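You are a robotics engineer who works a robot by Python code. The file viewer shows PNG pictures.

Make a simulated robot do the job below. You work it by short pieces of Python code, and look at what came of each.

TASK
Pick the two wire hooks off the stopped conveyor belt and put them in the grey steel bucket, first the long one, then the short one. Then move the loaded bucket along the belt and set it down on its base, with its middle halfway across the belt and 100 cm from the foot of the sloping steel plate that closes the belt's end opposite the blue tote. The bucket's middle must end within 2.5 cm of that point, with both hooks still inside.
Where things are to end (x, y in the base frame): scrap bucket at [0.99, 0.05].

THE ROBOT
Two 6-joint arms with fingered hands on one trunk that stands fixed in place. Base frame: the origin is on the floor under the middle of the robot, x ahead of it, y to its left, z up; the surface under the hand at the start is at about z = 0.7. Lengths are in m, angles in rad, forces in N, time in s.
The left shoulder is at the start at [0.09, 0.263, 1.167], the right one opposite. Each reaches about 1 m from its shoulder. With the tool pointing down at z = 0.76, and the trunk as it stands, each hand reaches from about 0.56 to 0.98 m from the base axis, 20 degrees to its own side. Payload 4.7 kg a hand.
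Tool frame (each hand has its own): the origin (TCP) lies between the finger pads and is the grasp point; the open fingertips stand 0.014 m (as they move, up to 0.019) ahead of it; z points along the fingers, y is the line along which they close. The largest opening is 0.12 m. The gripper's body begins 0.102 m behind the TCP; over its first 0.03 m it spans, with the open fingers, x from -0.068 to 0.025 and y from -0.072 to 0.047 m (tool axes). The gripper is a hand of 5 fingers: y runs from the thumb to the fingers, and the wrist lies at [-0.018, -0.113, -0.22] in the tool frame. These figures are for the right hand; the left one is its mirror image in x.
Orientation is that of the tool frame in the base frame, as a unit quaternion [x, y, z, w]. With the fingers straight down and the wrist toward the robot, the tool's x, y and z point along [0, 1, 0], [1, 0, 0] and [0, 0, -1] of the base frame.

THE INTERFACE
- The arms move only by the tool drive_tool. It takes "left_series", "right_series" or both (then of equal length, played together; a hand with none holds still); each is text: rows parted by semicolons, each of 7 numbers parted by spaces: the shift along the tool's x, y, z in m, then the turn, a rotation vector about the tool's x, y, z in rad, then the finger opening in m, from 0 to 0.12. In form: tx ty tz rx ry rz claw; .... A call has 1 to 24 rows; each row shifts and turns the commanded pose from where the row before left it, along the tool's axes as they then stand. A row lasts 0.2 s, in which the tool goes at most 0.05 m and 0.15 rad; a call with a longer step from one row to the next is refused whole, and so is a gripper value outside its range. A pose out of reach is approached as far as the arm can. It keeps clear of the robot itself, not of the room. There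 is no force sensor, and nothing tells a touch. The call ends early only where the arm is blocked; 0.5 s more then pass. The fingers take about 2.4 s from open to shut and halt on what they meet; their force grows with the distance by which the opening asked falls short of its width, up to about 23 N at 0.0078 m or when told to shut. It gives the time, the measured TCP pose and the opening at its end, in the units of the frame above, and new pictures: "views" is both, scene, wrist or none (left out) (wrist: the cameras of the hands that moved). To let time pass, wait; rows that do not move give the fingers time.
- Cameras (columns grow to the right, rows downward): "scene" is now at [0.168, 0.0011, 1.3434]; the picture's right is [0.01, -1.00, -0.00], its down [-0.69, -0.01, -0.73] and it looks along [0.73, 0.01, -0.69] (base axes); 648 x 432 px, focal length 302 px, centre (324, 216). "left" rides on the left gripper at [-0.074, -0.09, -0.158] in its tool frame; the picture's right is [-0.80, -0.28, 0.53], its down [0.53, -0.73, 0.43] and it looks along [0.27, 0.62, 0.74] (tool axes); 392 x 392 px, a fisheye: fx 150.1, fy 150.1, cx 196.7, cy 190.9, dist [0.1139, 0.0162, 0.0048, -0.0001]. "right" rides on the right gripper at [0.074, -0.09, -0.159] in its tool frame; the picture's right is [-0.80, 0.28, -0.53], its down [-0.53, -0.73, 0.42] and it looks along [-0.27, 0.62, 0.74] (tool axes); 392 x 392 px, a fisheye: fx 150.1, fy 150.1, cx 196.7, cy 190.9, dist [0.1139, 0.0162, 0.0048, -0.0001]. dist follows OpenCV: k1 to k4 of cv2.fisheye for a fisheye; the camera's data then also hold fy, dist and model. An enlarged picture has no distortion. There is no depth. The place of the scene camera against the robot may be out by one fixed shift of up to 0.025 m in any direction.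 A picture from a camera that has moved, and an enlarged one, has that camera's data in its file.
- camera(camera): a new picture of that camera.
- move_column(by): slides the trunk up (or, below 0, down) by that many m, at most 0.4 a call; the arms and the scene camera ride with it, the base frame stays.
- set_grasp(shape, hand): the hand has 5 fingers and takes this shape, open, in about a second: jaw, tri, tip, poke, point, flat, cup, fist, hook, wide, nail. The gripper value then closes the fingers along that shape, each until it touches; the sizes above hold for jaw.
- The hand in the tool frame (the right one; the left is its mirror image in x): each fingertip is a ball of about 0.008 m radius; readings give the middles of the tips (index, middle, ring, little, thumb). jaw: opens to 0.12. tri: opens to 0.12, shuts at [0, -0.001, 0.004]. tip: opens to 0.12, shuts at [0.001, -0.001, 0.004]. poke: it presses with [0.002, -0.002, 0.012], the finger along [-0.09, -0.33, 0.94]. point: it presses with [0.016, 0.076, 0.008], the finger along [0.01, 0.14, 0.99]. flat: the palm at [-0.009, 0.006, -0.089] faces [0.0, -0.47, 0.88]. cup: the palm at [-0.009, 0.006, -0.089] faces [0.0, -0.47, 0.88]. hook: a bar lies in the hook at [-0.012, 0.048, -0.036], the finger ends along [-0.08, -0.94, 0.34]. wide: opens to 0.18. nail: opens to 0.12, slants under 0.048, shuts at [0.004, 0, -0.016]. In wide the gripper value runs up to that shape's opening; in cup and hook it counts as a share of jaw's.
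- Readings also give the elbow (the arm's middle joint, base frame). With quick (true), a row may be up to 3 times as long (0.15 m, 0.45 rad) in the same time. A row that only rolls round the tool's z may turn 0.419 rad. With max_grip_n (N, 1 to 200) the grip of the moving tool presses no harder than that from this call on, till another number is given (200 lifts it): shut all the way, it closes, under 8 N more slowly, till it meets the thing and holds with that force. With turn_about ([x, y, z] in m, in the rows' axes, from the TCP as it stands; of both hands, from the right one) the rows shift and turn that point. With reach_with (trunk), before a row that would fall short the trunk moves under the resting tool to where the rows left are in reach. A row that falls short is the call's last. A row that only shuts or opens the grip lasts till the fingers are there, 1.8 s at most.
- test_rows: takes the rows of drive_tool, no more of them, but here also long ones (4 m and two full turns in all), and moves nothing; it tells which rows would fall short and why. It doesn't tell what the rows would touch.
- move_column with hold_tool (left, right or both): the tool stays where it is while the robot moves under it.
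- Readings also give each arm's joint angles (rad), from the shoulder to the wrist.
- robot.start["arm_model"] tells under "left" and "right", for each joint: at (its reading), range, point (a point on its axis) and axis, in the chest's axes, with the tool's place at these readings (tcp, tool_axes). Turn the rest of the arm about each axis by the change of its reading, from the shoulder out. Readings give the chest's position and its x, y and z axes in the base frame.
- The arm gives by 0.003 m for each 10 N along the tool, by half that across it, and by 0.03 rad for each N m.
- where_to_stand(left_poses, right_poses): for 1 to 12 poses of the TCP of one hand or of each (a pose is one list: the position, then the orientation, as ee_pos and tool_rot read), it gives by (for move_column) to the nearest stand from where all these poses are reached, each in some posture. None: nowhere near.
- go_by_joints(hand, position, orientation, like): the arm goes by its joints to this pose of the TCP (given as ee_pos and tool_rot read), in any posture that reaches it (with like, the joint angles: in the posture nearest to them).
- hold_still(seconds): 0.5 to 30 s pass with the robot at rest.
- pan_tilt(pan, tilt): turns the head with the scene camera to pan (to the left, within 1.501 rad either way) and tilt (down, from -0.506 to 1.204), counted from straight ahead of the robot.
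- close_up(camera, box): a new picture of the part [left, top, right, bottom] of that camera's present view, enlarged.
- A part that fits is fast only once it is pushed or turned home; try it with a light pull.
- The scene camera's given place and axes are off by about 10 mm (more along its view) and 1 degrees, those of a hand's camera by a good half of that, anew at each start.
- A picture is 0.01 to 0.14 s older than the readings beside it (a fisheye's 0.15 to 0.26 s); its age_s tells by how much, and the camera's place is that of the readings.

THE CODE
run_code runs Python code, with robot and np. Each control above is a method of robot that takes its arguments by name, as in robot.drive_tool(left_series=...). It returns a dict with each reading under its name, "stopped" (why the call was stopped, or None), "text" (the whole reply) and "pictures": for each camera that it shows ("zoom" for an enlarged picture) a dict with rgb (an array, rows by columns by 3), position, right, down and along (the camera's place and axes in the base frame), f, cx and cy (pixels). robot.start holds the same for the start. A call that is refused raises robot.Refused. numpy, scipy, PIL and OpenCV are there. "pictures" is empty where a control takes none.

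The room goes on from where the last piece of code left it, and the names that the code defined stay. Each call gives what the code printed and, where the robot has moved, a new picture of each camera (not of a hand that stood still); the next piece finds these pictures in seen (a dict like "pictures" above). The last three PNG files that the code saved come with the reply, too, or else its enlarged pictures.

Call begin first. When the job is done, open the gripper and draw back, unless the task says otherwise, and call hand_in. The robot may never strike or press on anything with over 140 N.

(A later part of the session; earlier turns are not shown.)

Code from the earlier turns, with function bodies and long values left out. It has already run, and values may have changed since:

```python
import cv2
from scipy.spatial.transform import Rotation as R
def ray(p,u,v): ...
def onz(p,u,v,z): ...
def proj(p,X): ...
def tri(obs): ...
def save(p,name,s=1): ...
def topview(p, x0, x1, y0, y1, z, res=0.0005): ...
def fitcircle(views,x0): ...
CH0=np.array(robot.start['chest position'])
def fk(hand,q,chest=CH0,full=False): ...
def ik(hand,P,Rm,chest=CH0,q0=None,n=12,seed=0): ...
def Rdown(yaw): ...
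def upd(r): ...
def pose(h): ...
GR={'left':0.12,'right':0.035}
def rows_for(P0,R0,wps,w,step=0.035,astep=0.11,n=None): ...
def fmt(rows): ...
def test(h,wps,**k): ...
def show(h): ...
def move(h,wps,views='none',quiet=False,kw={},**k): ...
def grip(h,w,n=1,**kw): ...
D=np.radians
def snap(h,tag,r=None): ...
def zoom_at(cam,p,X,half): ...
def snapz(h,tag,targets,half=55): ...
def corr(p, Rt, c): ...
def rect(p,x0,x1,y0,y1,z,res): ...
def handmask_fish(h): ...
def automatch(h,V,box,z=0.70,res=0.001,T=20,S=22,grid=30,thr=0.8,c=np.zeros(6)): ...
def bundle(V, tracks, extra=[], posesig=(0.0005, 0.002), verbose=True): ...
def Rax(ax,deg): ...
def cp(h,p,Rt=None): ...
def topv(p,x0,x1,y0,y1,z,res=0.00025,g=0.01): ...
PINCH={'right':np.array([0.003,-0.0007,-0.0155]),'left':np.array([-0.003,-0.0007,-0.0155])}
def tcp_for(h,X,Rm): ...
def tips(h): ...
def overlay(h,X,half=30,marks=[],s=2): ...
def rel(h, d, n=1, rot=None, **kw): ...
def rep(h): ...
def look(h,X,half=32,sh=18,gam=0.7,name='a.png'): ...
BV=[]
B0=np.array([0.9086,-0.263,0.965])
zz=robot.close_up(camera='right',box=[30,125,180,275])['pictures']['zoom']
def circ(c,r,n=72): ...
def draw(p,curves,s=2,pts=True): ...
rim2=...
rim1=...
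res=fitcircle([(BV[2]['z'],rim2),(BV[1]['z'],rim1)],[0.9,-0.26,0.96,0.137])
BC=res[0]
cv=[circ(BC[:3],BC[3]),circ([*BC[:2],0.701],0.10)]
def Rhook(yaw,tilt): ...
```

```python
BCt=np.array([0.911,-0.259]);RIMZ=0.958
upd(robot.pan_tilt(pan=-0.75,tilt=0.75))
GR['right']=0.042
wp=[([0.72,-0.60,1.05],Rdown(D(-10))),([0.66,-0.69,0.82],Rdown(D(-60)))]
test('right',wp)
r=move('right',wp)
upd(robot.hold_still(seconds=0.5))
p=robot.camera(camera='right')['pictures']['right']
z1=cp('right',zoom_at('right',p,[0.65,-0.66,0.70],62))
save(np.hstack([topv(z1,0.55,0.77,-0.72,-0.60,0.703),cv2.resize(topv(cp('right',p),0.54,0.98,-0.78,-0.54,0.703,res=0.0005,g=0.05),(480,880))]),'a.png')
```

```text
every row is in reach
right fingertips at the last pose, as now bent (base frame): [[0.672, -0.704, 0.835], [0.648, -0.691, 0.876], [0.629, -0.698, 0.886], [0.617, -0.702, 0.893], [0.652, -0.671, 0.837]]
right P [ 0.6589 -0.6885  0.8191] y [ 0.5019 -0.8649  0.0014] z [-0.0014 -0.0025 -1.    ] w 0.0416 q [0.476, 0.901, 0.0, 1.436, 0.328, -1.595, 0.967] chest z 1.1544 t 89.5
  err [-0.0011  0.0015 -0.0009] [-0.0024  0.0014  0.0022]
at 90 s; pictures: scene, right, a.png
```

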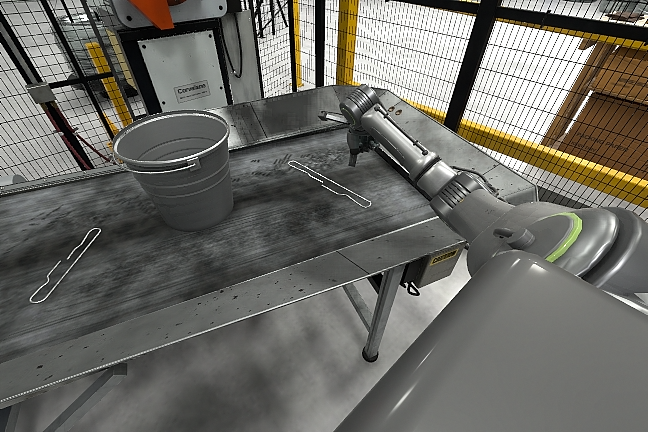

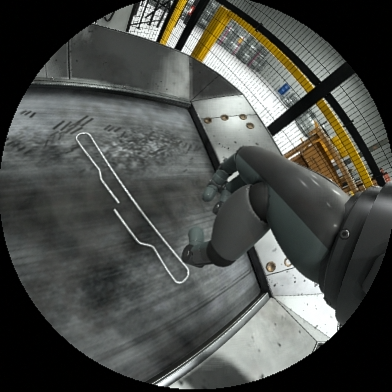

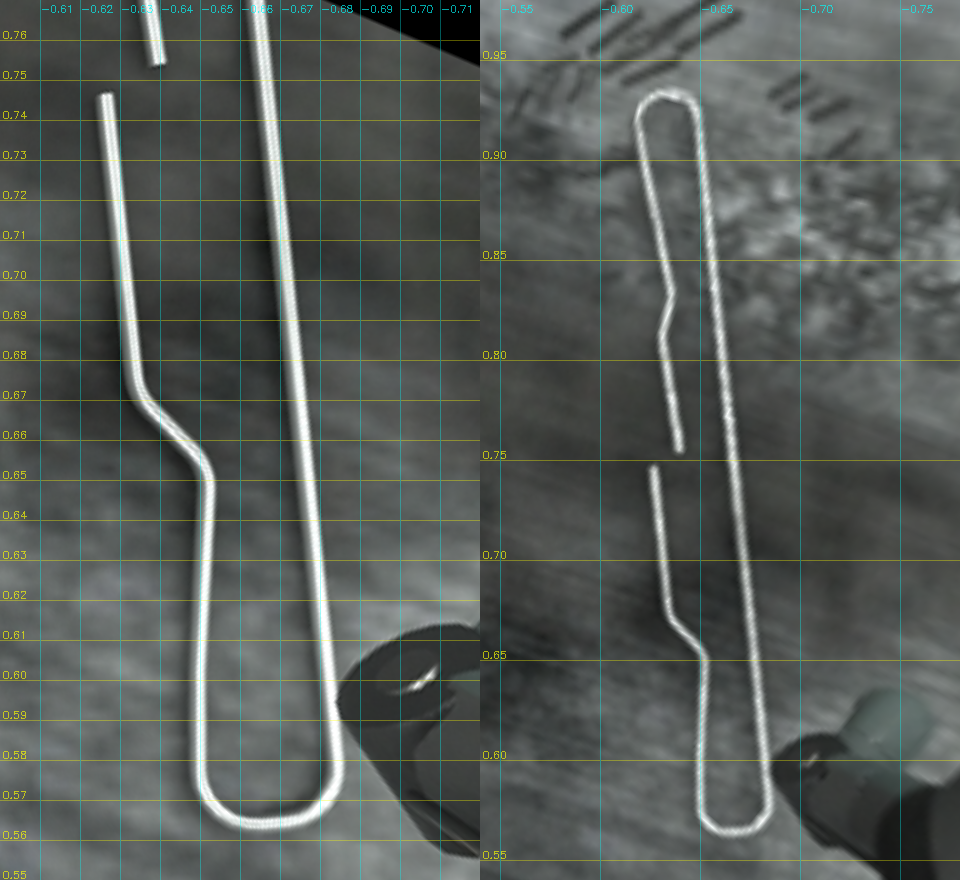

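```python
RG=Rdown(D(-88))@Rax([1,0,0],-2); GL=np.array([0.642,-0.665])
wp=[(tcp_for('right',[*GL,0.77],RG),RG),(tcp_for('right',[*GL,0.73],RG),RG)]
r=move('right',wp,step=0.02)
upd(robot.hold_still(seconds=0.5)); T=tips('right'); print(T[[0,4]])
c=T[[0,4]].mean(0)
rel('right',[GL[0]-c[0],GL[1]-c[1],0.714-c[2]],n=3); rep('right')
for k in range(3):
    rel('right',[0,0,-0.002]); rep('right')
look('right',[*GL,0.712],half=40,sh=22)
```

```text
right P [ 0.6409 -0.6661  0.716 ] y [ 0.0339 -0.9989  0.0321] z [ 0.0065 -0.0319 -0.9995] w 0.0416 q [0.478, 0.679, 0.0, 1.295, -0.031, -1.71, 1.374] chest z 1.1544 t 92.0
  err [0.0019 0.0002 0.0015] [ 0.003  -0.0054 -0.0008]
[[ 0.6433 -0.6938  0.7328]
 [ 0.6428 -0.6356  0.7313]]
P [ 0.6404 -0.6671  0.6976] z [ 0.0065 -0.0299 -0.9995] w 0.0416 idx [0.0016, 0.0284, -0.0159] th [0.003, -0.0298, -0.0162] tipz 0.7144 0.7129
P [ 0.6386 -0.6679  0.6964] z [ 0.0065 -0.0299 -0.9995] w 0.0416 idx [0.0016, 0.0284, -0.0159] th [0.003, -0.0298, -0.0162] tipz 0.7132 0.7117
P [ 0.6396 -0.6663  0.6936] z [ 0.0065 -0.0299 -0.9995] w 0.0416 idx [0.0016, 0.0284, -0.0159] th [0.003, -0.0298, -0.0162] tipz 0.7104 0.7089
P [ 0.6392 -0.6682  0.6936] z [ 0.0086 -0.0318 -0.9995] w 0.0413 idx [0.0016, 0.0284, -0.0159] th [0.0027, -0.0298, -0.0167] tipz 0.7104 0.7094
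at 95 s; pictures: scene, right, a.png
```

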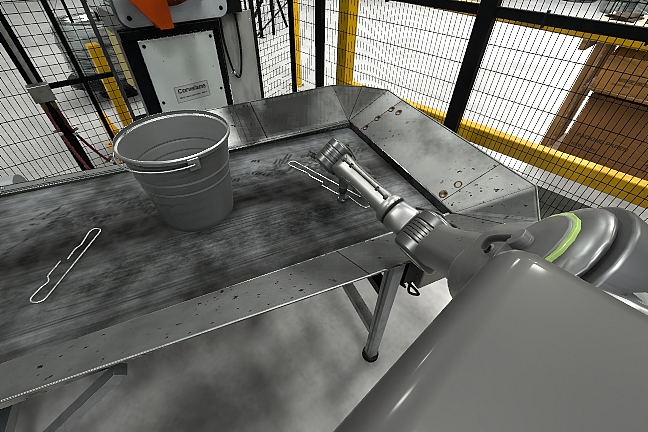

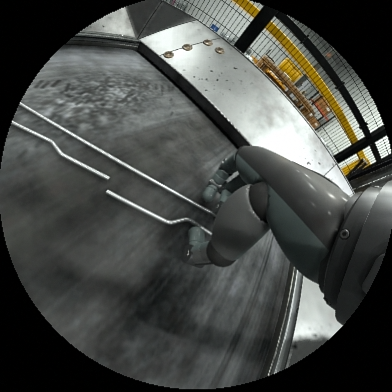

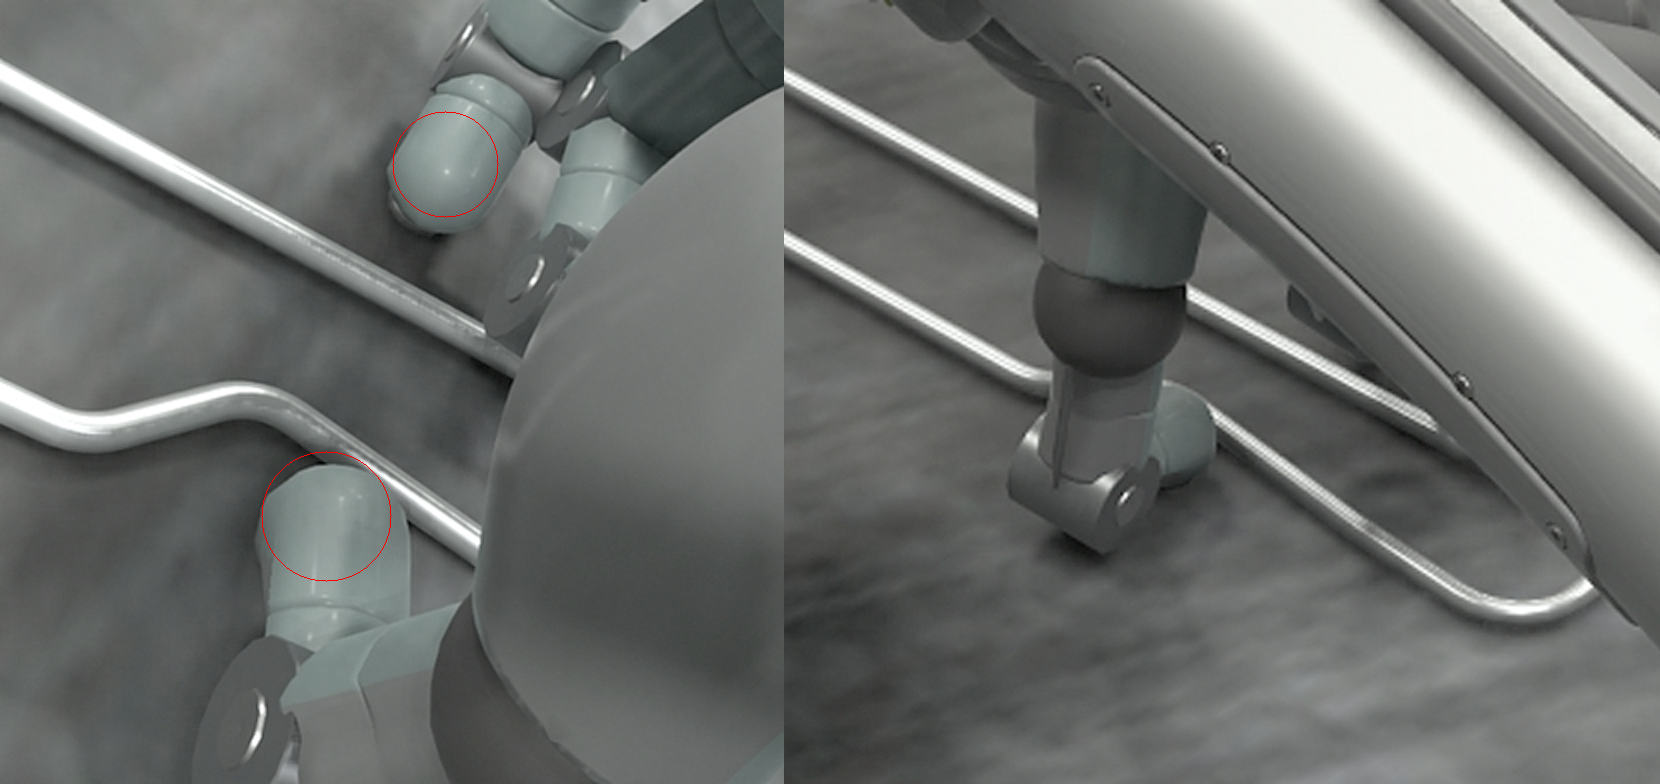

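```python
rel('right',[0,0,-0.002]); rep('right')
r=grip('right',0.0,n=1,max_grip_n=5); rep('right')
r=grip('right',0.0,n=6); rep('right')
look('right',[*GL,0.712],half=40,sh=22,name='a.png')
rel('right',[0,0,0.004],n=1); rep('right')
rel('right',[0,0,0.008],n=1); rep('right')
upd(robot.hold_still(seconds=0.5)); rep('right')
look('right',[*GL,0.72],half=40,sh=45,name='b.png')
```

```text
P [ 0.6393 -0.6677  0.6931] z [ 0.0105 -0.0298 -0.9995] w 0.042 idx [0.0016, 0.0284, -0.0159] th [0.0027, -0.0298, -0.0167] tipz 0.7099 0.7089
width 0.0301 tips [0.0025, 0.0205, -0.0147] [0.0023, -0.0251, -0.0167] None
P [ 0.6394 -0.6678  0.6932] z [ 0.0105 -0.0298 -0.9995] w 0.0301 idx [0.0025, 0.0205, -0.0147] th [0.0023, -0.0251, -0.0167] tipz 0.7085 0.7092
width 0.0255 tips [0.0025, 0.0205, -0.0147] [0.0018, -0.0233, -0.0179] None
P [ 0.6391 -0.6652  0.6926] z [ 0.0105 -0.0298 -0.9995] w 0.0255 idx [0.0025, 0.0205, -0.0147] th [0.0018, -0.0233, -0.0179] tipz 0.7079 0.7098
P [ 0.6392 -0.6655  0.6929] z [ 0.0065 -0.0299 -0.9995] w 0.0249 idx [0.0026, 0.0203, -0.014] th [0.0025, -0.0237, -0.0161] tipz 0.7075 0.7083
P [ 0.6388 -0.6666  0.702 ] z [ 0.0085 -0.0318 -0.9995] w 0.0244 idx [0.0026, 0.0203, -0.014] th [0.0025, -0.0237, -0.0161] tipz 0.7167 0.7173
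P [ 0.6388 -0.6667  0.702 ] z [ 0.0065 -0.0279 -0.9996] w 0.0244 idx [0.0026, 0.0203, -0.014] th [0.0025, -0.0237, -0.0161] tipz 0.7166 0.7174
at 100 s; pictures: scene, right, a.png, b.png
```

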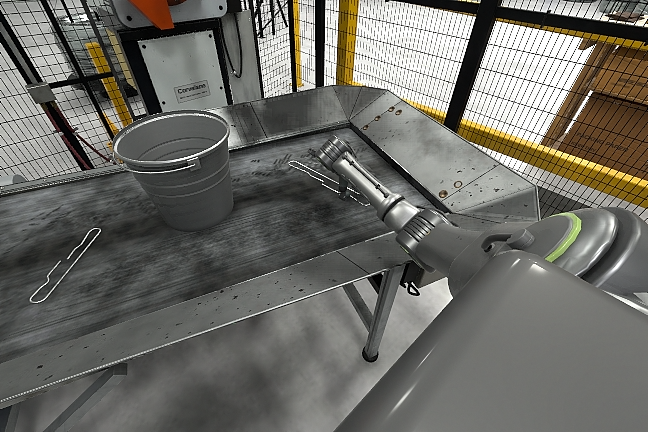

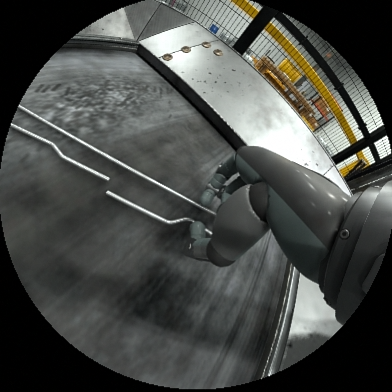

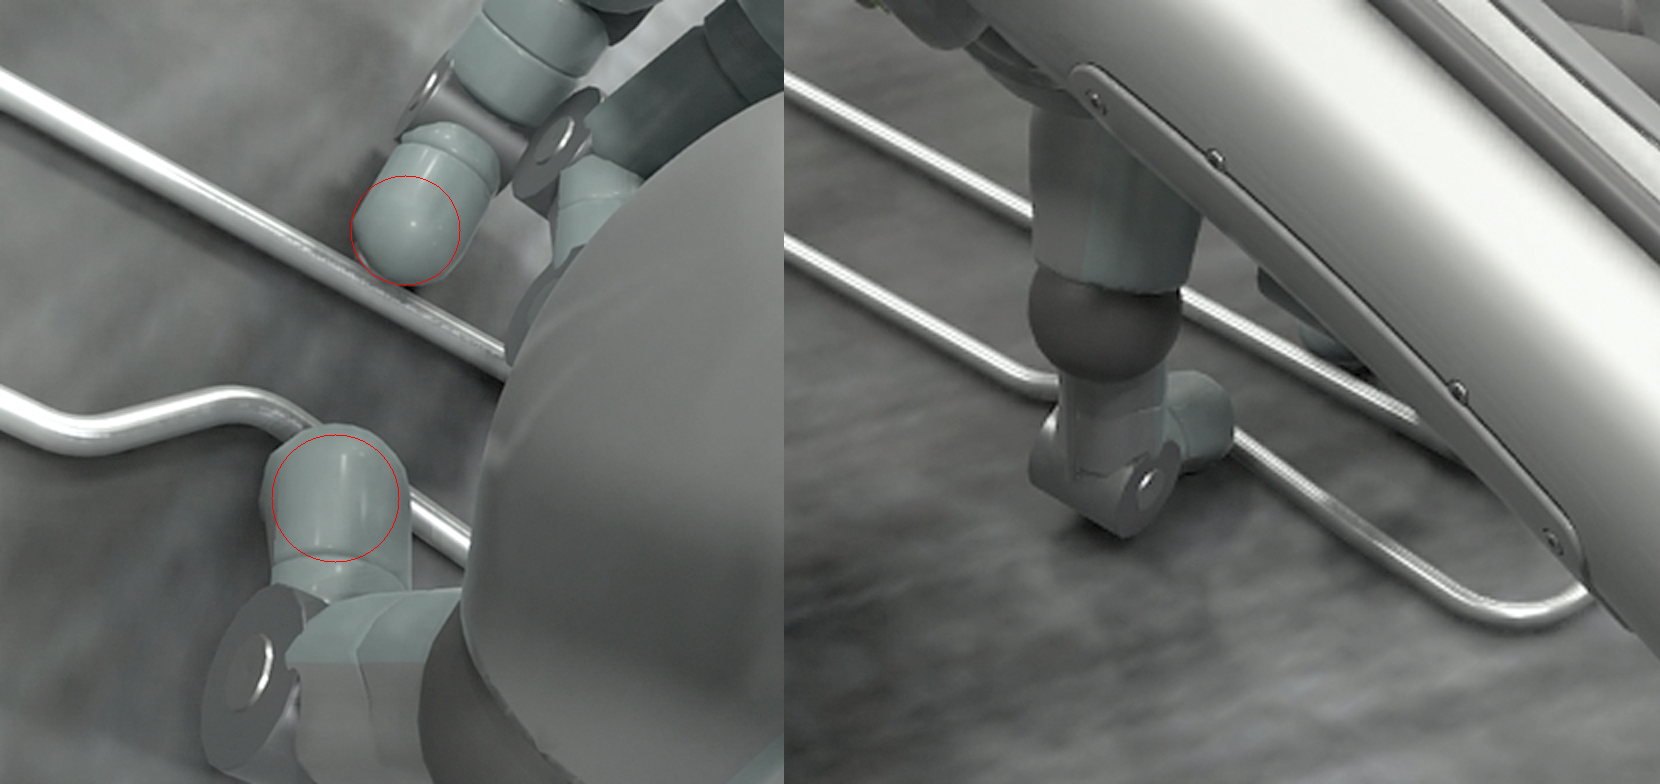

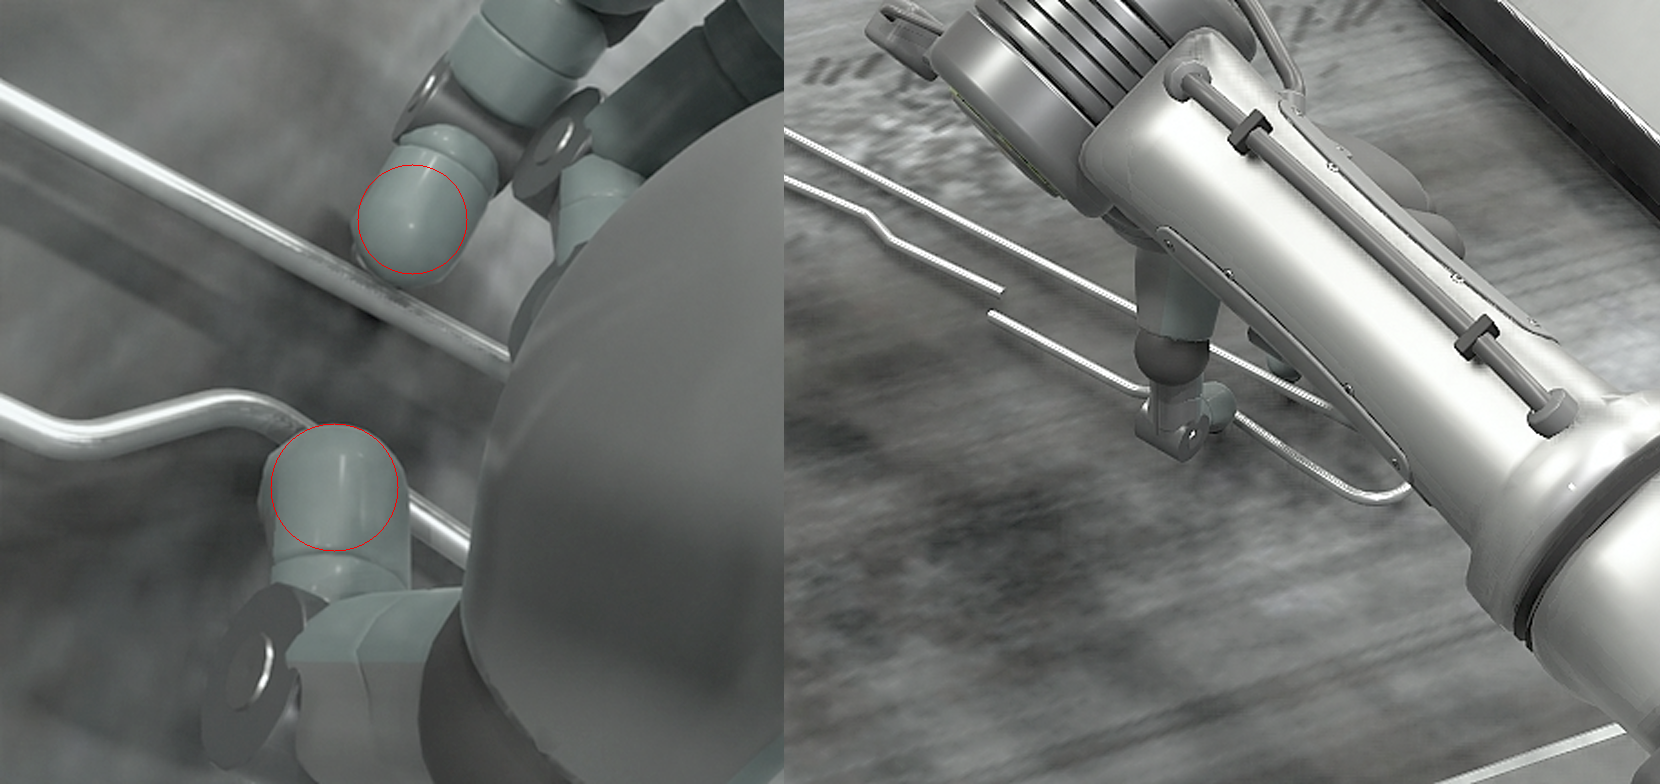

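```python
def dens(pl,ds=0.003):
    pl=np.array(pl,float); s=np.r_[0,np.cumsum(np.linalg.norm(np.diff(pl,axis=0),axis=1))]
    t=np.arange(0,s[-1],ds); return np.c_[np.interp(t,s,pl[:,0]),np.interp(t,s,pl[:,1])]
plL=[(0.7465,-0.6265),(0.674,-0.6343),(0.670,-0.6365),(0.657,-0.6495),(0.650,-0.6523),(0.60,-0.650),(0.577,-0.650),(0.569,-0.653),(0.5645,-0.660),(0.564,-0.668),(0.5665,-0.678),(0.572,-0.683),(0.579,-0.6845),(0.77,-0.6645),(0.921,-0.6485),(0.930,-0.644),(0.934,-0.634),(0.930,-0.623),(0.920,-0.6187),(0.832,-0.6355),(0.812,-0.6305),(0.754,-0.6395)]
ML=dens(plL); ML=np.c_[ML,np.full(len(ML),0.703)]
# in tool frame at the moment of grasp
Pg=np.array([0.6391,-0.6660,0.6926]); Rg=pose('right')[1]
MT={'right':(ML-Pg)@Rg}
def projN(p,X):
    v=np.asarray(X)-np.array(p['position']); c0=v@np.array(p['right']);c1=v@np.array(p['down']);c2=v@np.array(p['along'])
    if p.get('model')=='fisheye':
        r=np.hypot(c0,c1);th=np.arctan2(r,c2);k=p['dist'];rd=th*(1+k[0]*th**2+k[1]*th**4+k[2]*th**6+k[3]*th**8)
        return np.c_[p['cx']+p['f']*rd*c0/r,p['cy']+p['f']*rd*c1/r]
    return np.c_[p['cx']+p['f']*c0/c2,p['cy']+p['f']*c1/c2]
from scipy.ndimage import map_coordinates
from scipy.optimize import minimize
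def xf(h,x):
    c=PINCH[h]+[0,0,0.006]
    return (MT[h]-c)@R.from_rotvec(x[3:]).as_matrix().T+c+x[:3]
HX={'right':np.zeros(6),'left':np.zeros(6)}
def fithook(h,name='a.png',starts=(0,),show=True):
    p=robot.camera(camera=h)['pictures'][h]; P,Rm=pose(h); q=cp(h,p)
    g=cv2.cvtColor(np.asarray(p['rgb']).astype(np.uint8),cv2.COLOR_RGB2GRAY).astype(np.float32)
    th=cv2.morphologyEx(g,cv2.MORPH_TOPHAT,np.ones((7,7),np.uint8))
    m=np.zeros((392,392),np.uint8);cv2.circle(m,(196,191),194,255,-1)
    poly=np.array([(185,265),(187,222),(210,222),(200,195),(225,140),(260,138),(330,165),(392,170),(392,340),(330,330),(250,275)])
    if h=='left': poly[:,0]=393-poly[:,0]
    cv2.fillPoly(m,[poly],0); th=th*(m>0)
    best=None
    for s0 in starts:
        x=HX[h].copy(); x[4]+=s0
        for sg in (3,1.5,0.8):
            t=cv2.GaussianBlur(th,(0,0),sg); t/=t.max()
            def f(y):
                xx=y*np.array([.002,.002,.002,.03,.03,.03])
                uv=projN(q,P+xf(h,xx)@Rm.T)-0.5
                return -map_coordinates(t,[uv[:,1],uv[:,0]],order=1).mean()+0.002*((xx[:3]/0.004)**2).sum()+0.002*(xx[3]/0.15)**2
            sc=np.array([.002,.002,.002,.03,.03,.03])
            s=minimize(f,x/sc,method='Powell',options=dict(xtol=1e-2,ftol=1e-4)); x=s.x*sc
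        if best is None or s.fun<best[0]: best=(s.fun,x)
    x=best[1];HX[h]=x
    W=P+xf(h,x)@Rm.T
    print('fit',round(best[0],3),'shift',x[:3],'rot deg',np.degrees(x[3:]).round(1),'lowest',W[W[:,2].argmin()],'highest',W[W[:,2].argmax()])
    if show: save(draw(q,[W[::2]],2),name)
    return W
W=fithook('right',name='a.png')
grip('right',0.0,n=4,max_grip_n=15); rep('right')
W=fithook('right',name='a.png')
rel('right',[0,0,0.024],n=3); upd(robot.hold_still(seconds=0.5)); rep('right')
W=fithook('right',name='b.png',starts=(0,-0.08))
look('right',[*GL,0.74],half=40,sh=60,name='c.png');
```

```text
fit -0.458 shift [-0.001  -0.0022  0.0021] rot deg [-10.1  -9.1   4.4] lowest [ 0.9271 -0.6491  0.6617] highest [ 0.5705 -0.6744  0.7235]
width 0.0233 tips [0.0028, 0.0213, -0.0144] [0.0025, -0.0237, -0.0161] None
P [ 0.6389 -0.6667  0.702 ] z [ 0.0085 -0.0278 -0.9996] w 0.0233 idx [0.0028, 0.0213, -0.0144] th [0.0025, -0.0237, -0.0161] tipz 0.717 0.7174
fit -0.495 shift [-0.0011 -0.0032  0.0008] rot deg [-5.9 -7.1  3.5] lowest [ 0.9283 -0.6413  0.6747] highest [ 0.566  -0.671   0.7214]
P [ 0.6392 -0.6656  0.7267] z [ 0.0065 -0.0319 -0.9995] w 0.0228 idx [0.0028, 0.0213, -0.0144] th [0.0025, -0.0237, -0.0161] tipz 0.7418 0.742
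fit -0.5 shift [ 0.001  -0.002   0.0037] rot deg [-6.3 -9.4  1.9] lowest [ 0.9285 -0.6357  0.6836] highest [ 0.5693 -0.6725  0.7466]
at 102 s; pictures: scene, right, a.png, b.png, c.png
```

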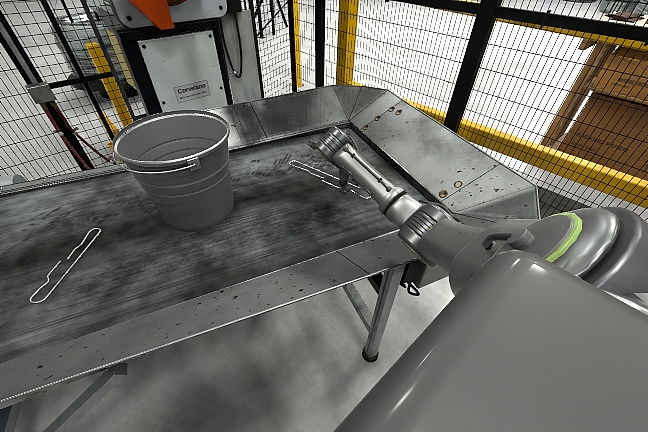

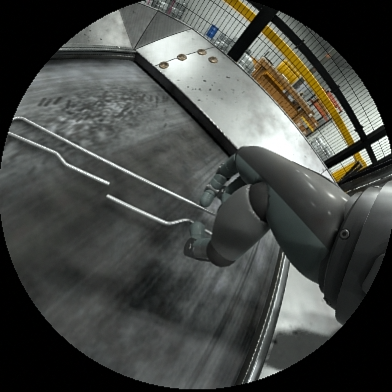

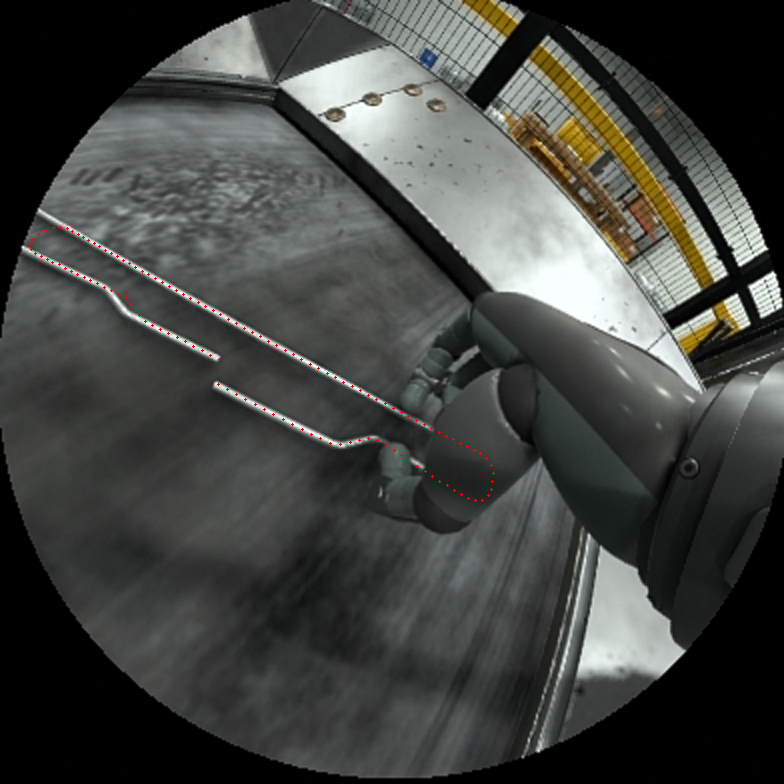

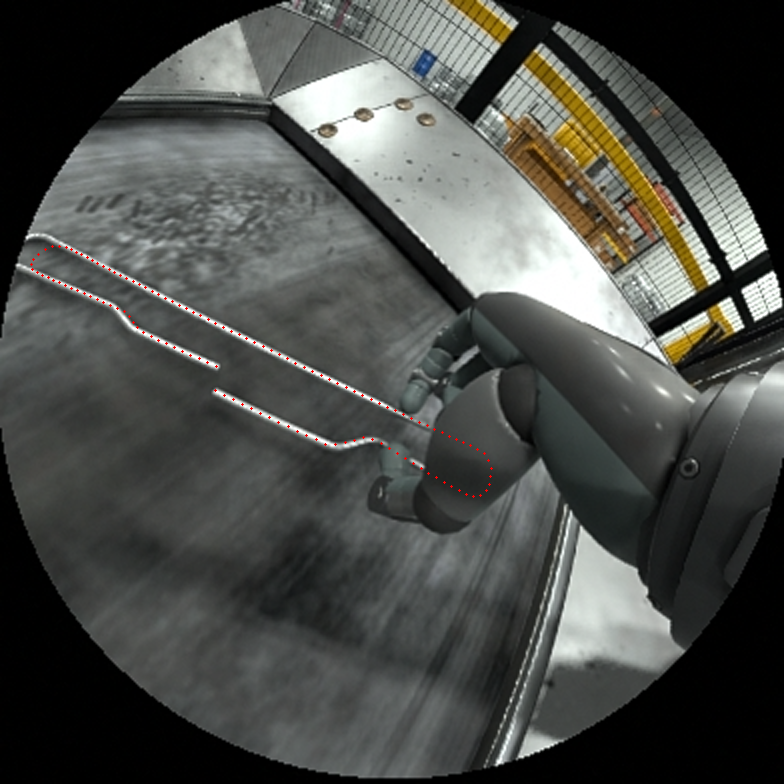

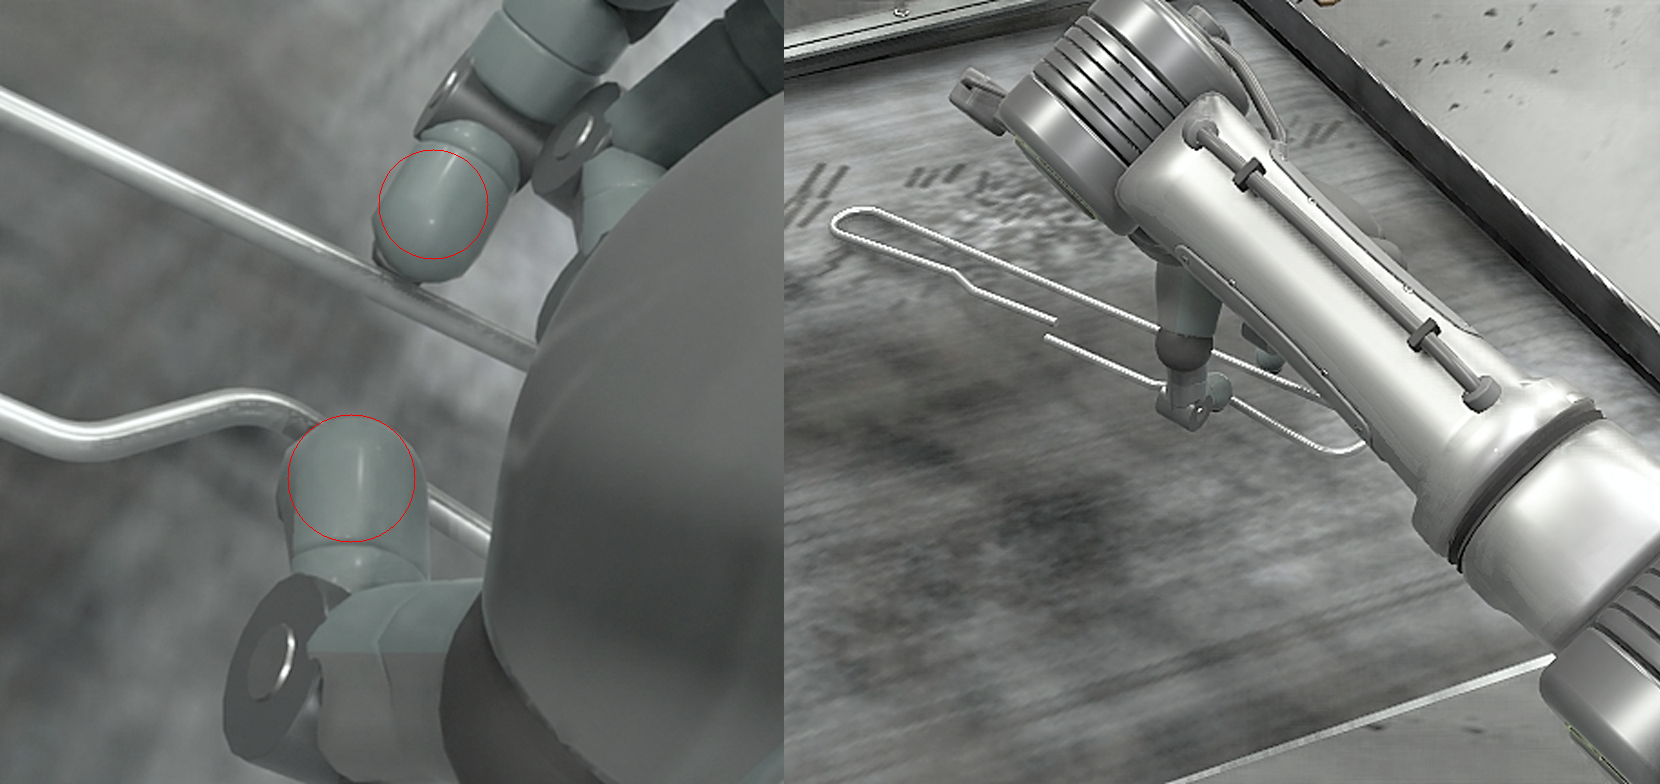

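```python
BOX={'right':[168,180,233,245],'left':[160,180,225,245]}
def pinchpic(h,gam=0.7):
    z=robot.close_up(camera=h,box=BOX[h])['pictures']['zoom']
    a=np.asarray(z['rgb']).astype(float); return (255*(a/255)**gam).astype(np.uint8)
a=pinchpic('right')
upd(robot.hold_still(seconds=8)); rep('right')
b=pinchpic('right')
rel('right',[0,0,-0.0325],n=6); upd(robot.hold_still(seconds=0.5)); rep('right')
c=pinchpic('right')
save(np.hstack([a,b,c]),'a.png',1.5)
print('CoM',ML.mean(0))
```

```text
P [ 0.6393 -0.6655  0.7266] z [ 0.0065 -0.0319 -0.9995] w 0.0228 idx [0.0028, 0.0213, -0.0144] th [0.0025, -0.0237, -0.0161] tipz 0.7417 0.7419
P [ 0.6402 -0.6676  0.6953] z [ 0.0084 -0.0279 -0.9996] w 0.0229 idx [0.0028, 0.0213, -0.0144] th [0.0025, -0.0237, -0.0161] tipz 0.7103 0.7107
CoM [ 0.7473 -0.6513  0.703 ]
at 112 s; pictures: scene, right, a.png
```

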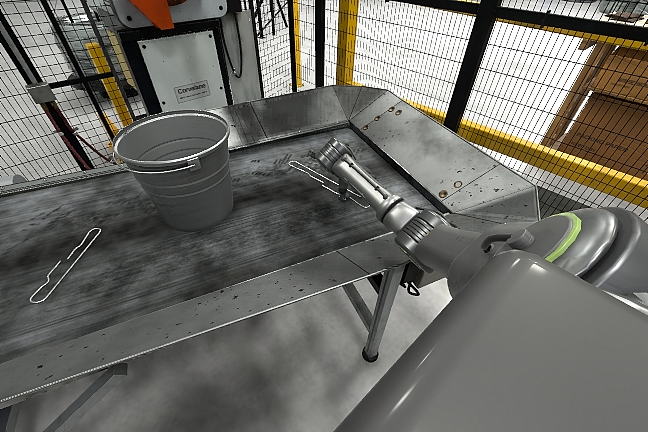

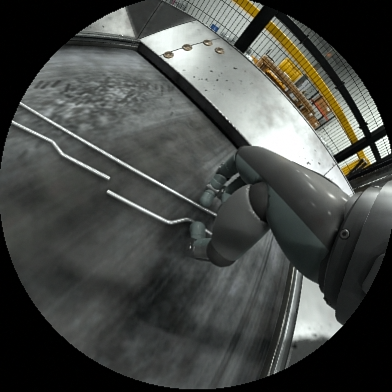

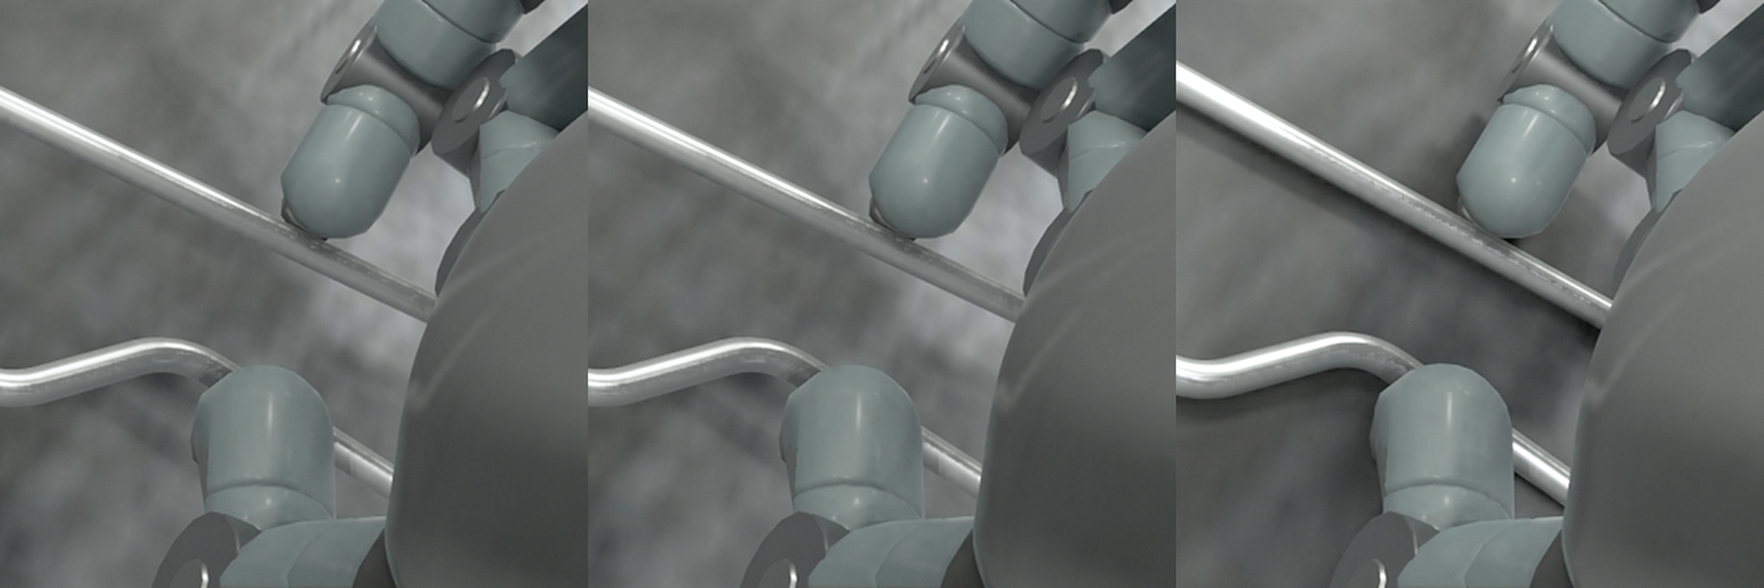

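```python
grip('right',0.042,n=2,max_grip_n=5)
rel('right',[0,0,0.03],n=3)
r=move('right',[([0.70,-0.67,0.89],RG)])
r=upd(robot.move_column(by=-0.10)); show('right'); show('left')
r=move('right',[([0.73,-0.665,0.77],RG)])
upd(robot.hold_still(seconds=0.5))
p=robot.camera(camera='right')['pictures']['right']
z1=cp('right',zoom_at('right',p,[0.78,-0.65,0.70],50))
save(np.hstack([topv(z1,0.68,0.88,-0.70,-0.59,0.7035),cv2.resize(topv(cp('right',p),0.54,0.98,-0.78,-0.54,0.703,res=0.0005,g=0.05),(436,800))]),'a.png')
```

```text
width 0.0435 tips [0.0014, 0.0296, -0.0156] [0.0015, -0.0315, -0.0157] None
right P [ 0.6997 -0.6695  0.891 ] y [ 0.034  -0.9988  0.0359] z [-0.0014 -0.036  -0.9994] w 0.0425 q [0.771, 0.77, 0.0, 1.23, -0.026, -1.913, 1.216] chest z 1.1542 t 117.1
  err [-0.0003  0.0005  0.001 ] [-0.0011  0.0026 -0.001 ]
right P [ 0.701  -0.67    0.7912] y [ 0.034  -0.9988  0.036 ] z [ 0.0006 -0.036  -0.9994] w 0.0425 q [0.771, 0.768, 0.0, 1.227, -0.028, -1.908, 1.218] chest z 1.057 t 119.1
left P [0.6217 0.4005 0.9818] y [ 1.     -0.0028  0.0014] z [ 0.0014  0.0014 -1.    ] w 0.0389 q [0.852, 0.935, 0.0, 2.014, 0.991, -2.011, 0.597] chest z 1.057 t 119.1
right P [ 0.729  -0.6645  0.7695] y [ 0.034  -0.9988  0.036 ] z [ 0.0006 -0.036  -0.9994] w 0.0425 q [0.826, 0.714, 0.0, 1.08, -0.084, -1.812, 1.223] chest z 1.057 t 120.1
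  err [-0.001   0.0005 -0.0005] [-0.0011  0.0006 -0.0009]
at 121 s; pictures: scene, right, left, a.png
```

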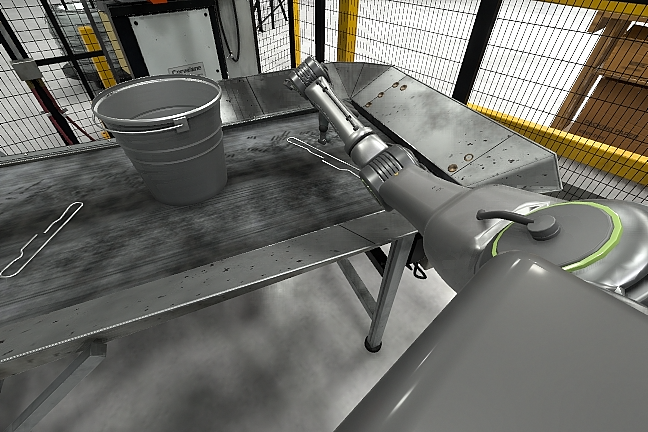

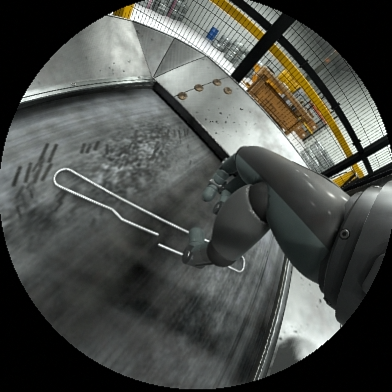

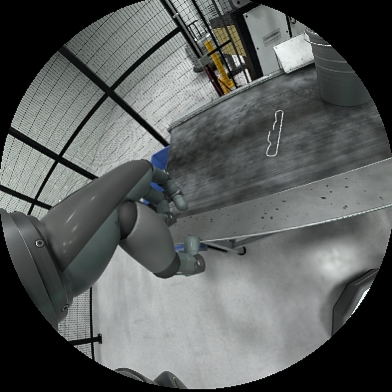

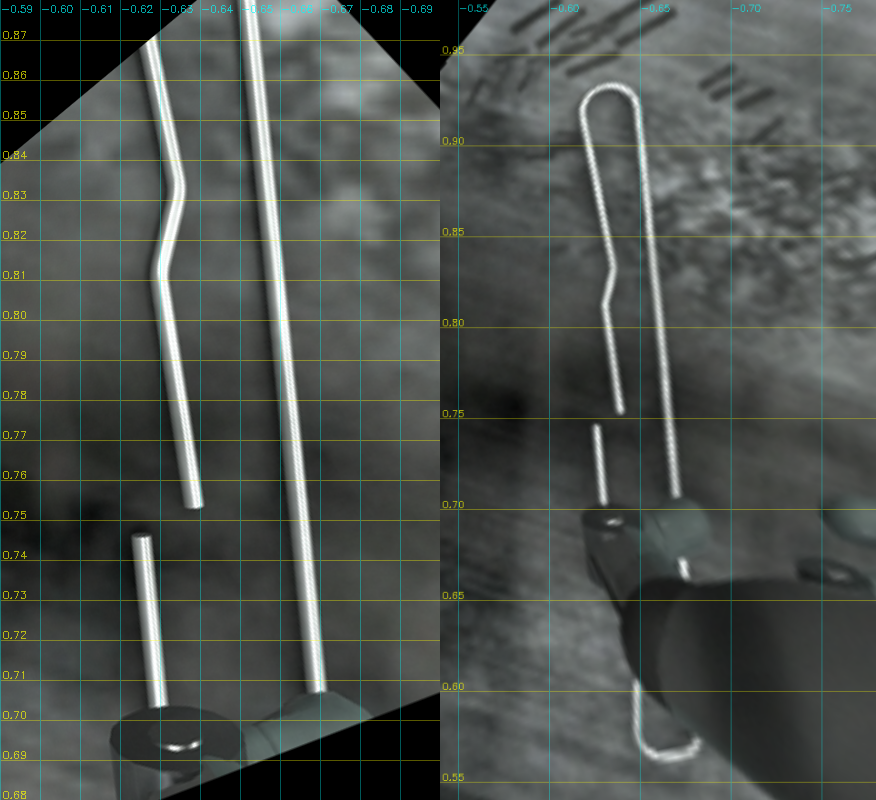

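```python
RG=Rdown(D(-83))@Rax([1,0,0],-1.5); GL=np.array([0.761,-0.651])
GR['right']=0.044
wp=[(tcp_for('right',[*GL,0.76],RG),RG),(tcp_for('right',[*GL,0.73],RG),RG)]
r=move('right',wp,step=0.02)
upd(robot.hold_still(seconds=0.5)); T=tips('right'); print(T[[0,4]])
c=T[[0,4]].mean(0)
rel('right',[GL[0]-c[0],GL[1]-c[1],0.714-c[2]],n=3); rep('right')
for k in range(3):
    rel('right',[0,0,-0.002]); rep('right')
print(tips('right')[[0,4]])
look('right',[*GL,0.712],half=40,sh=22);
```

```text
right P [ 0.7579 -0.6542  0.7147] y [ 0.1238 -0.9919  0.0278] z [-0.0003 -0.0281 -0.9996] w 0.0444 q [0.838, 0.649, 0.0, 0.932, -0.108, -1.628, 1.201] chest z 1.057 t 121.9
  err [-0.0003 -0.0017  0.0002] [-0.0021  0.0035  0.0019]
[[ 0.764  -0.6841  0.7303]
 [ 0.7551 -0.6215  0.7305]]
P [ 0.7608 -0.6509  0.6977] z [-0.0001 -0.0301 -0.9995] w 0.0444 idx [0.0024, 0.031, -0.0147] th [0.0013, -0.0322, -0.0166] tipz 0.7133 0.7133
P [ 0.7621 -0.6512  0.6953] z [-0.0003 -0.0281 -0.9996] w 0.0444 idx [0.0024, 0.031, -0.0147] th [0.0013, -0.0322, -0.0166] tipz 0.7108 0.711
P [ 0.7602 -0.651   0.6939] z [-0.0001 -0.0301 -0.9995] w 0.0444 idx [0.0024, 0.031, -0.0147] th [0.0013, -0.0322, -0.0166] tipz 0.7095 0.7095
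P [ 0.7603 -0.6508  0.6934] z [-0.0003 -0.0281 -0.9996] w 0.0445 idx [0.0024, 0.031, -0.0147] th [0.0013, -0.0322, -0.017] tipz 0.7089 0.7095
[[ 0.7665 -0.6809  0.7089]
 [ 0.7577 -0.6182  0.7095]]
at 125 s; pictures: scene, right, a.png
```

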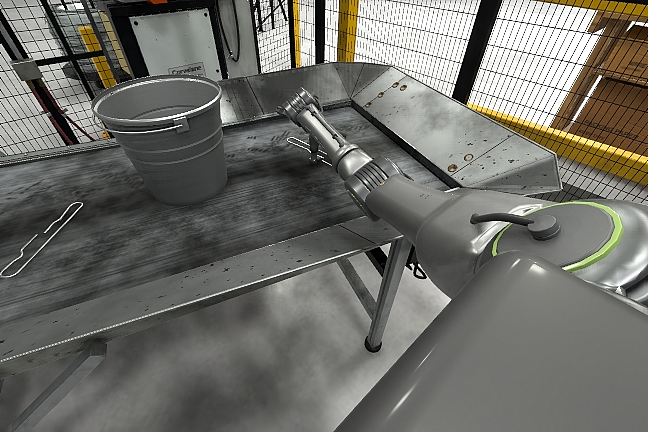

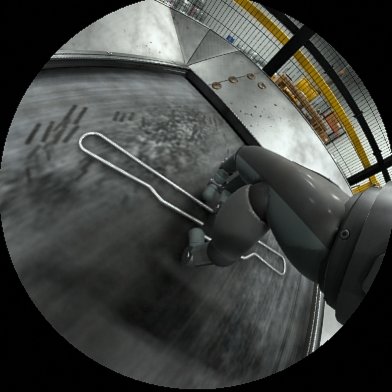

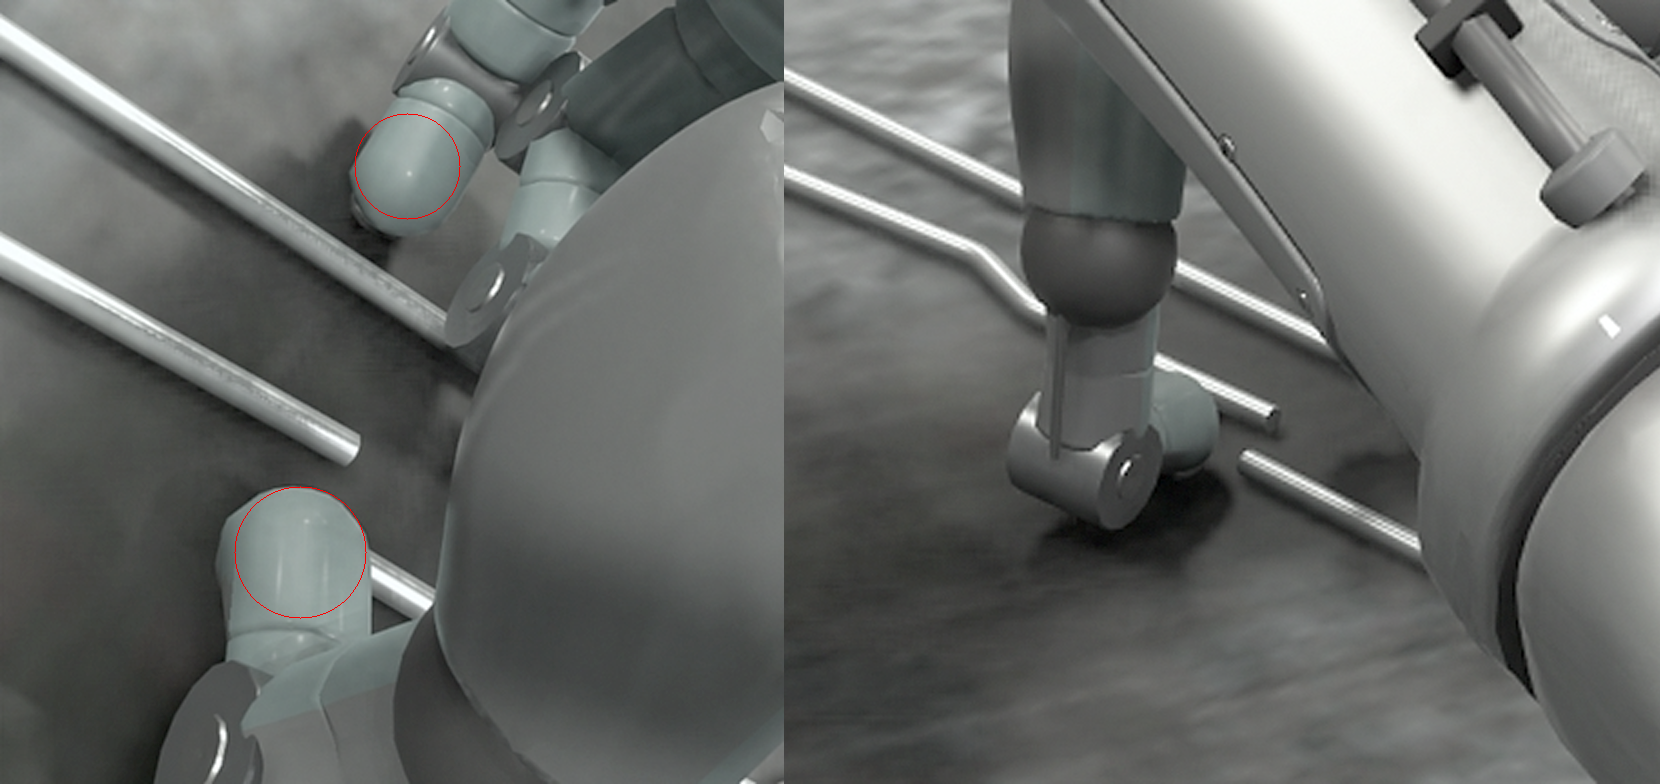

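```python
rel('right',[0.001,0,-0.0025]); rep('right')
r=grip('right',0.0,n=1,max_grip_n=5); rep('right')
r=grip('right',0.0,n=6); rep('right')
a=pinchpic('right')
r=grip('right',0.0,n=4,max_grip_n=12); rep('right')
b=pinchpic('right')
Pg,Rg=pose('right')
ML2=ML+[-0.0005,0.0005,0]
MT['right']=(ML2-Pg)@Rg; HX['right']=np.zeros(6)
p=robot.camera(camera='right')['pictures']['right']
im0=draw(cp('right',p),[ML2[::2]],2)
rel('right',[0,0,0.032],n=4); upd(robot.hold_still(seconds=0.5)); rep('right')
c=pinchpic('right')
save(np.hstack([a,b,c]),'a.png',1.5)
p=robot.camera(camera='right')['pictures']['right'];P,Rm=pose('right')
save(np.hstack([im0,draw(cp('right',p),[(P+MT['right']@Rm.T)[::2]],2)]),'b.png')
```

```text
P [ 0.76   -0.6501  0.6928] z [ 0.0017 -0.0279 -0.9996] w 0.0444 idx [0.0026, 0.0296, -0.015] th [0.0011, -0.031, -0.017] tipz 0.7086 0.7089
width 0.0331 tips [0.003, 0.0244, -0.0145] [0.0022, -0.0251, -0.017] None
P [ 0.7604 -0.6503  0.6936] z [ 0.0037 -0.0278 -0.9996] w 0.0331 idx [0.003, 0.0244, -0.0145] th [0.0022, -0.0251, -0.017] tipz 0.7088 0.7099
width 0.0295 tips [0.0032, 0.0224, -0.016] [0.0037, -0.0217, -0.0178] None
P [ 0.7615 -0.6509  0.6929] z [ 0.0017 -0.0279 -0.9996] w 0.0295 idx [0.0032, 0.0224, -0.016] th [0.0037, -0.0217, -0.0178] tipz 0.7095 0.7101
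width 0.029 tips [0.0025, 0.0245, -0.0149] [0.0019, -0.0211, -0.0172] None
P [ 0.7615 -0.6505  0.6932] z [ 0.0017 -0.0279 -0.9996] w 0.029 idx [0.0025, 0.0245, -0.0149] th [0.0019, -0.0211, -0.0172] tipz 0.7088 0.7098
P [ 0.7609 -0.6513  0.722 ] z [-0.0002 -0.0281 -0.9996] w 0.0265 idx [0.0045, 0.0235, -0.0155] th [0.0032, -0.021, -0.0159] tipz 0.7381 0.7373
at 132 s; pictures: scene, right, a.png, b.png
```

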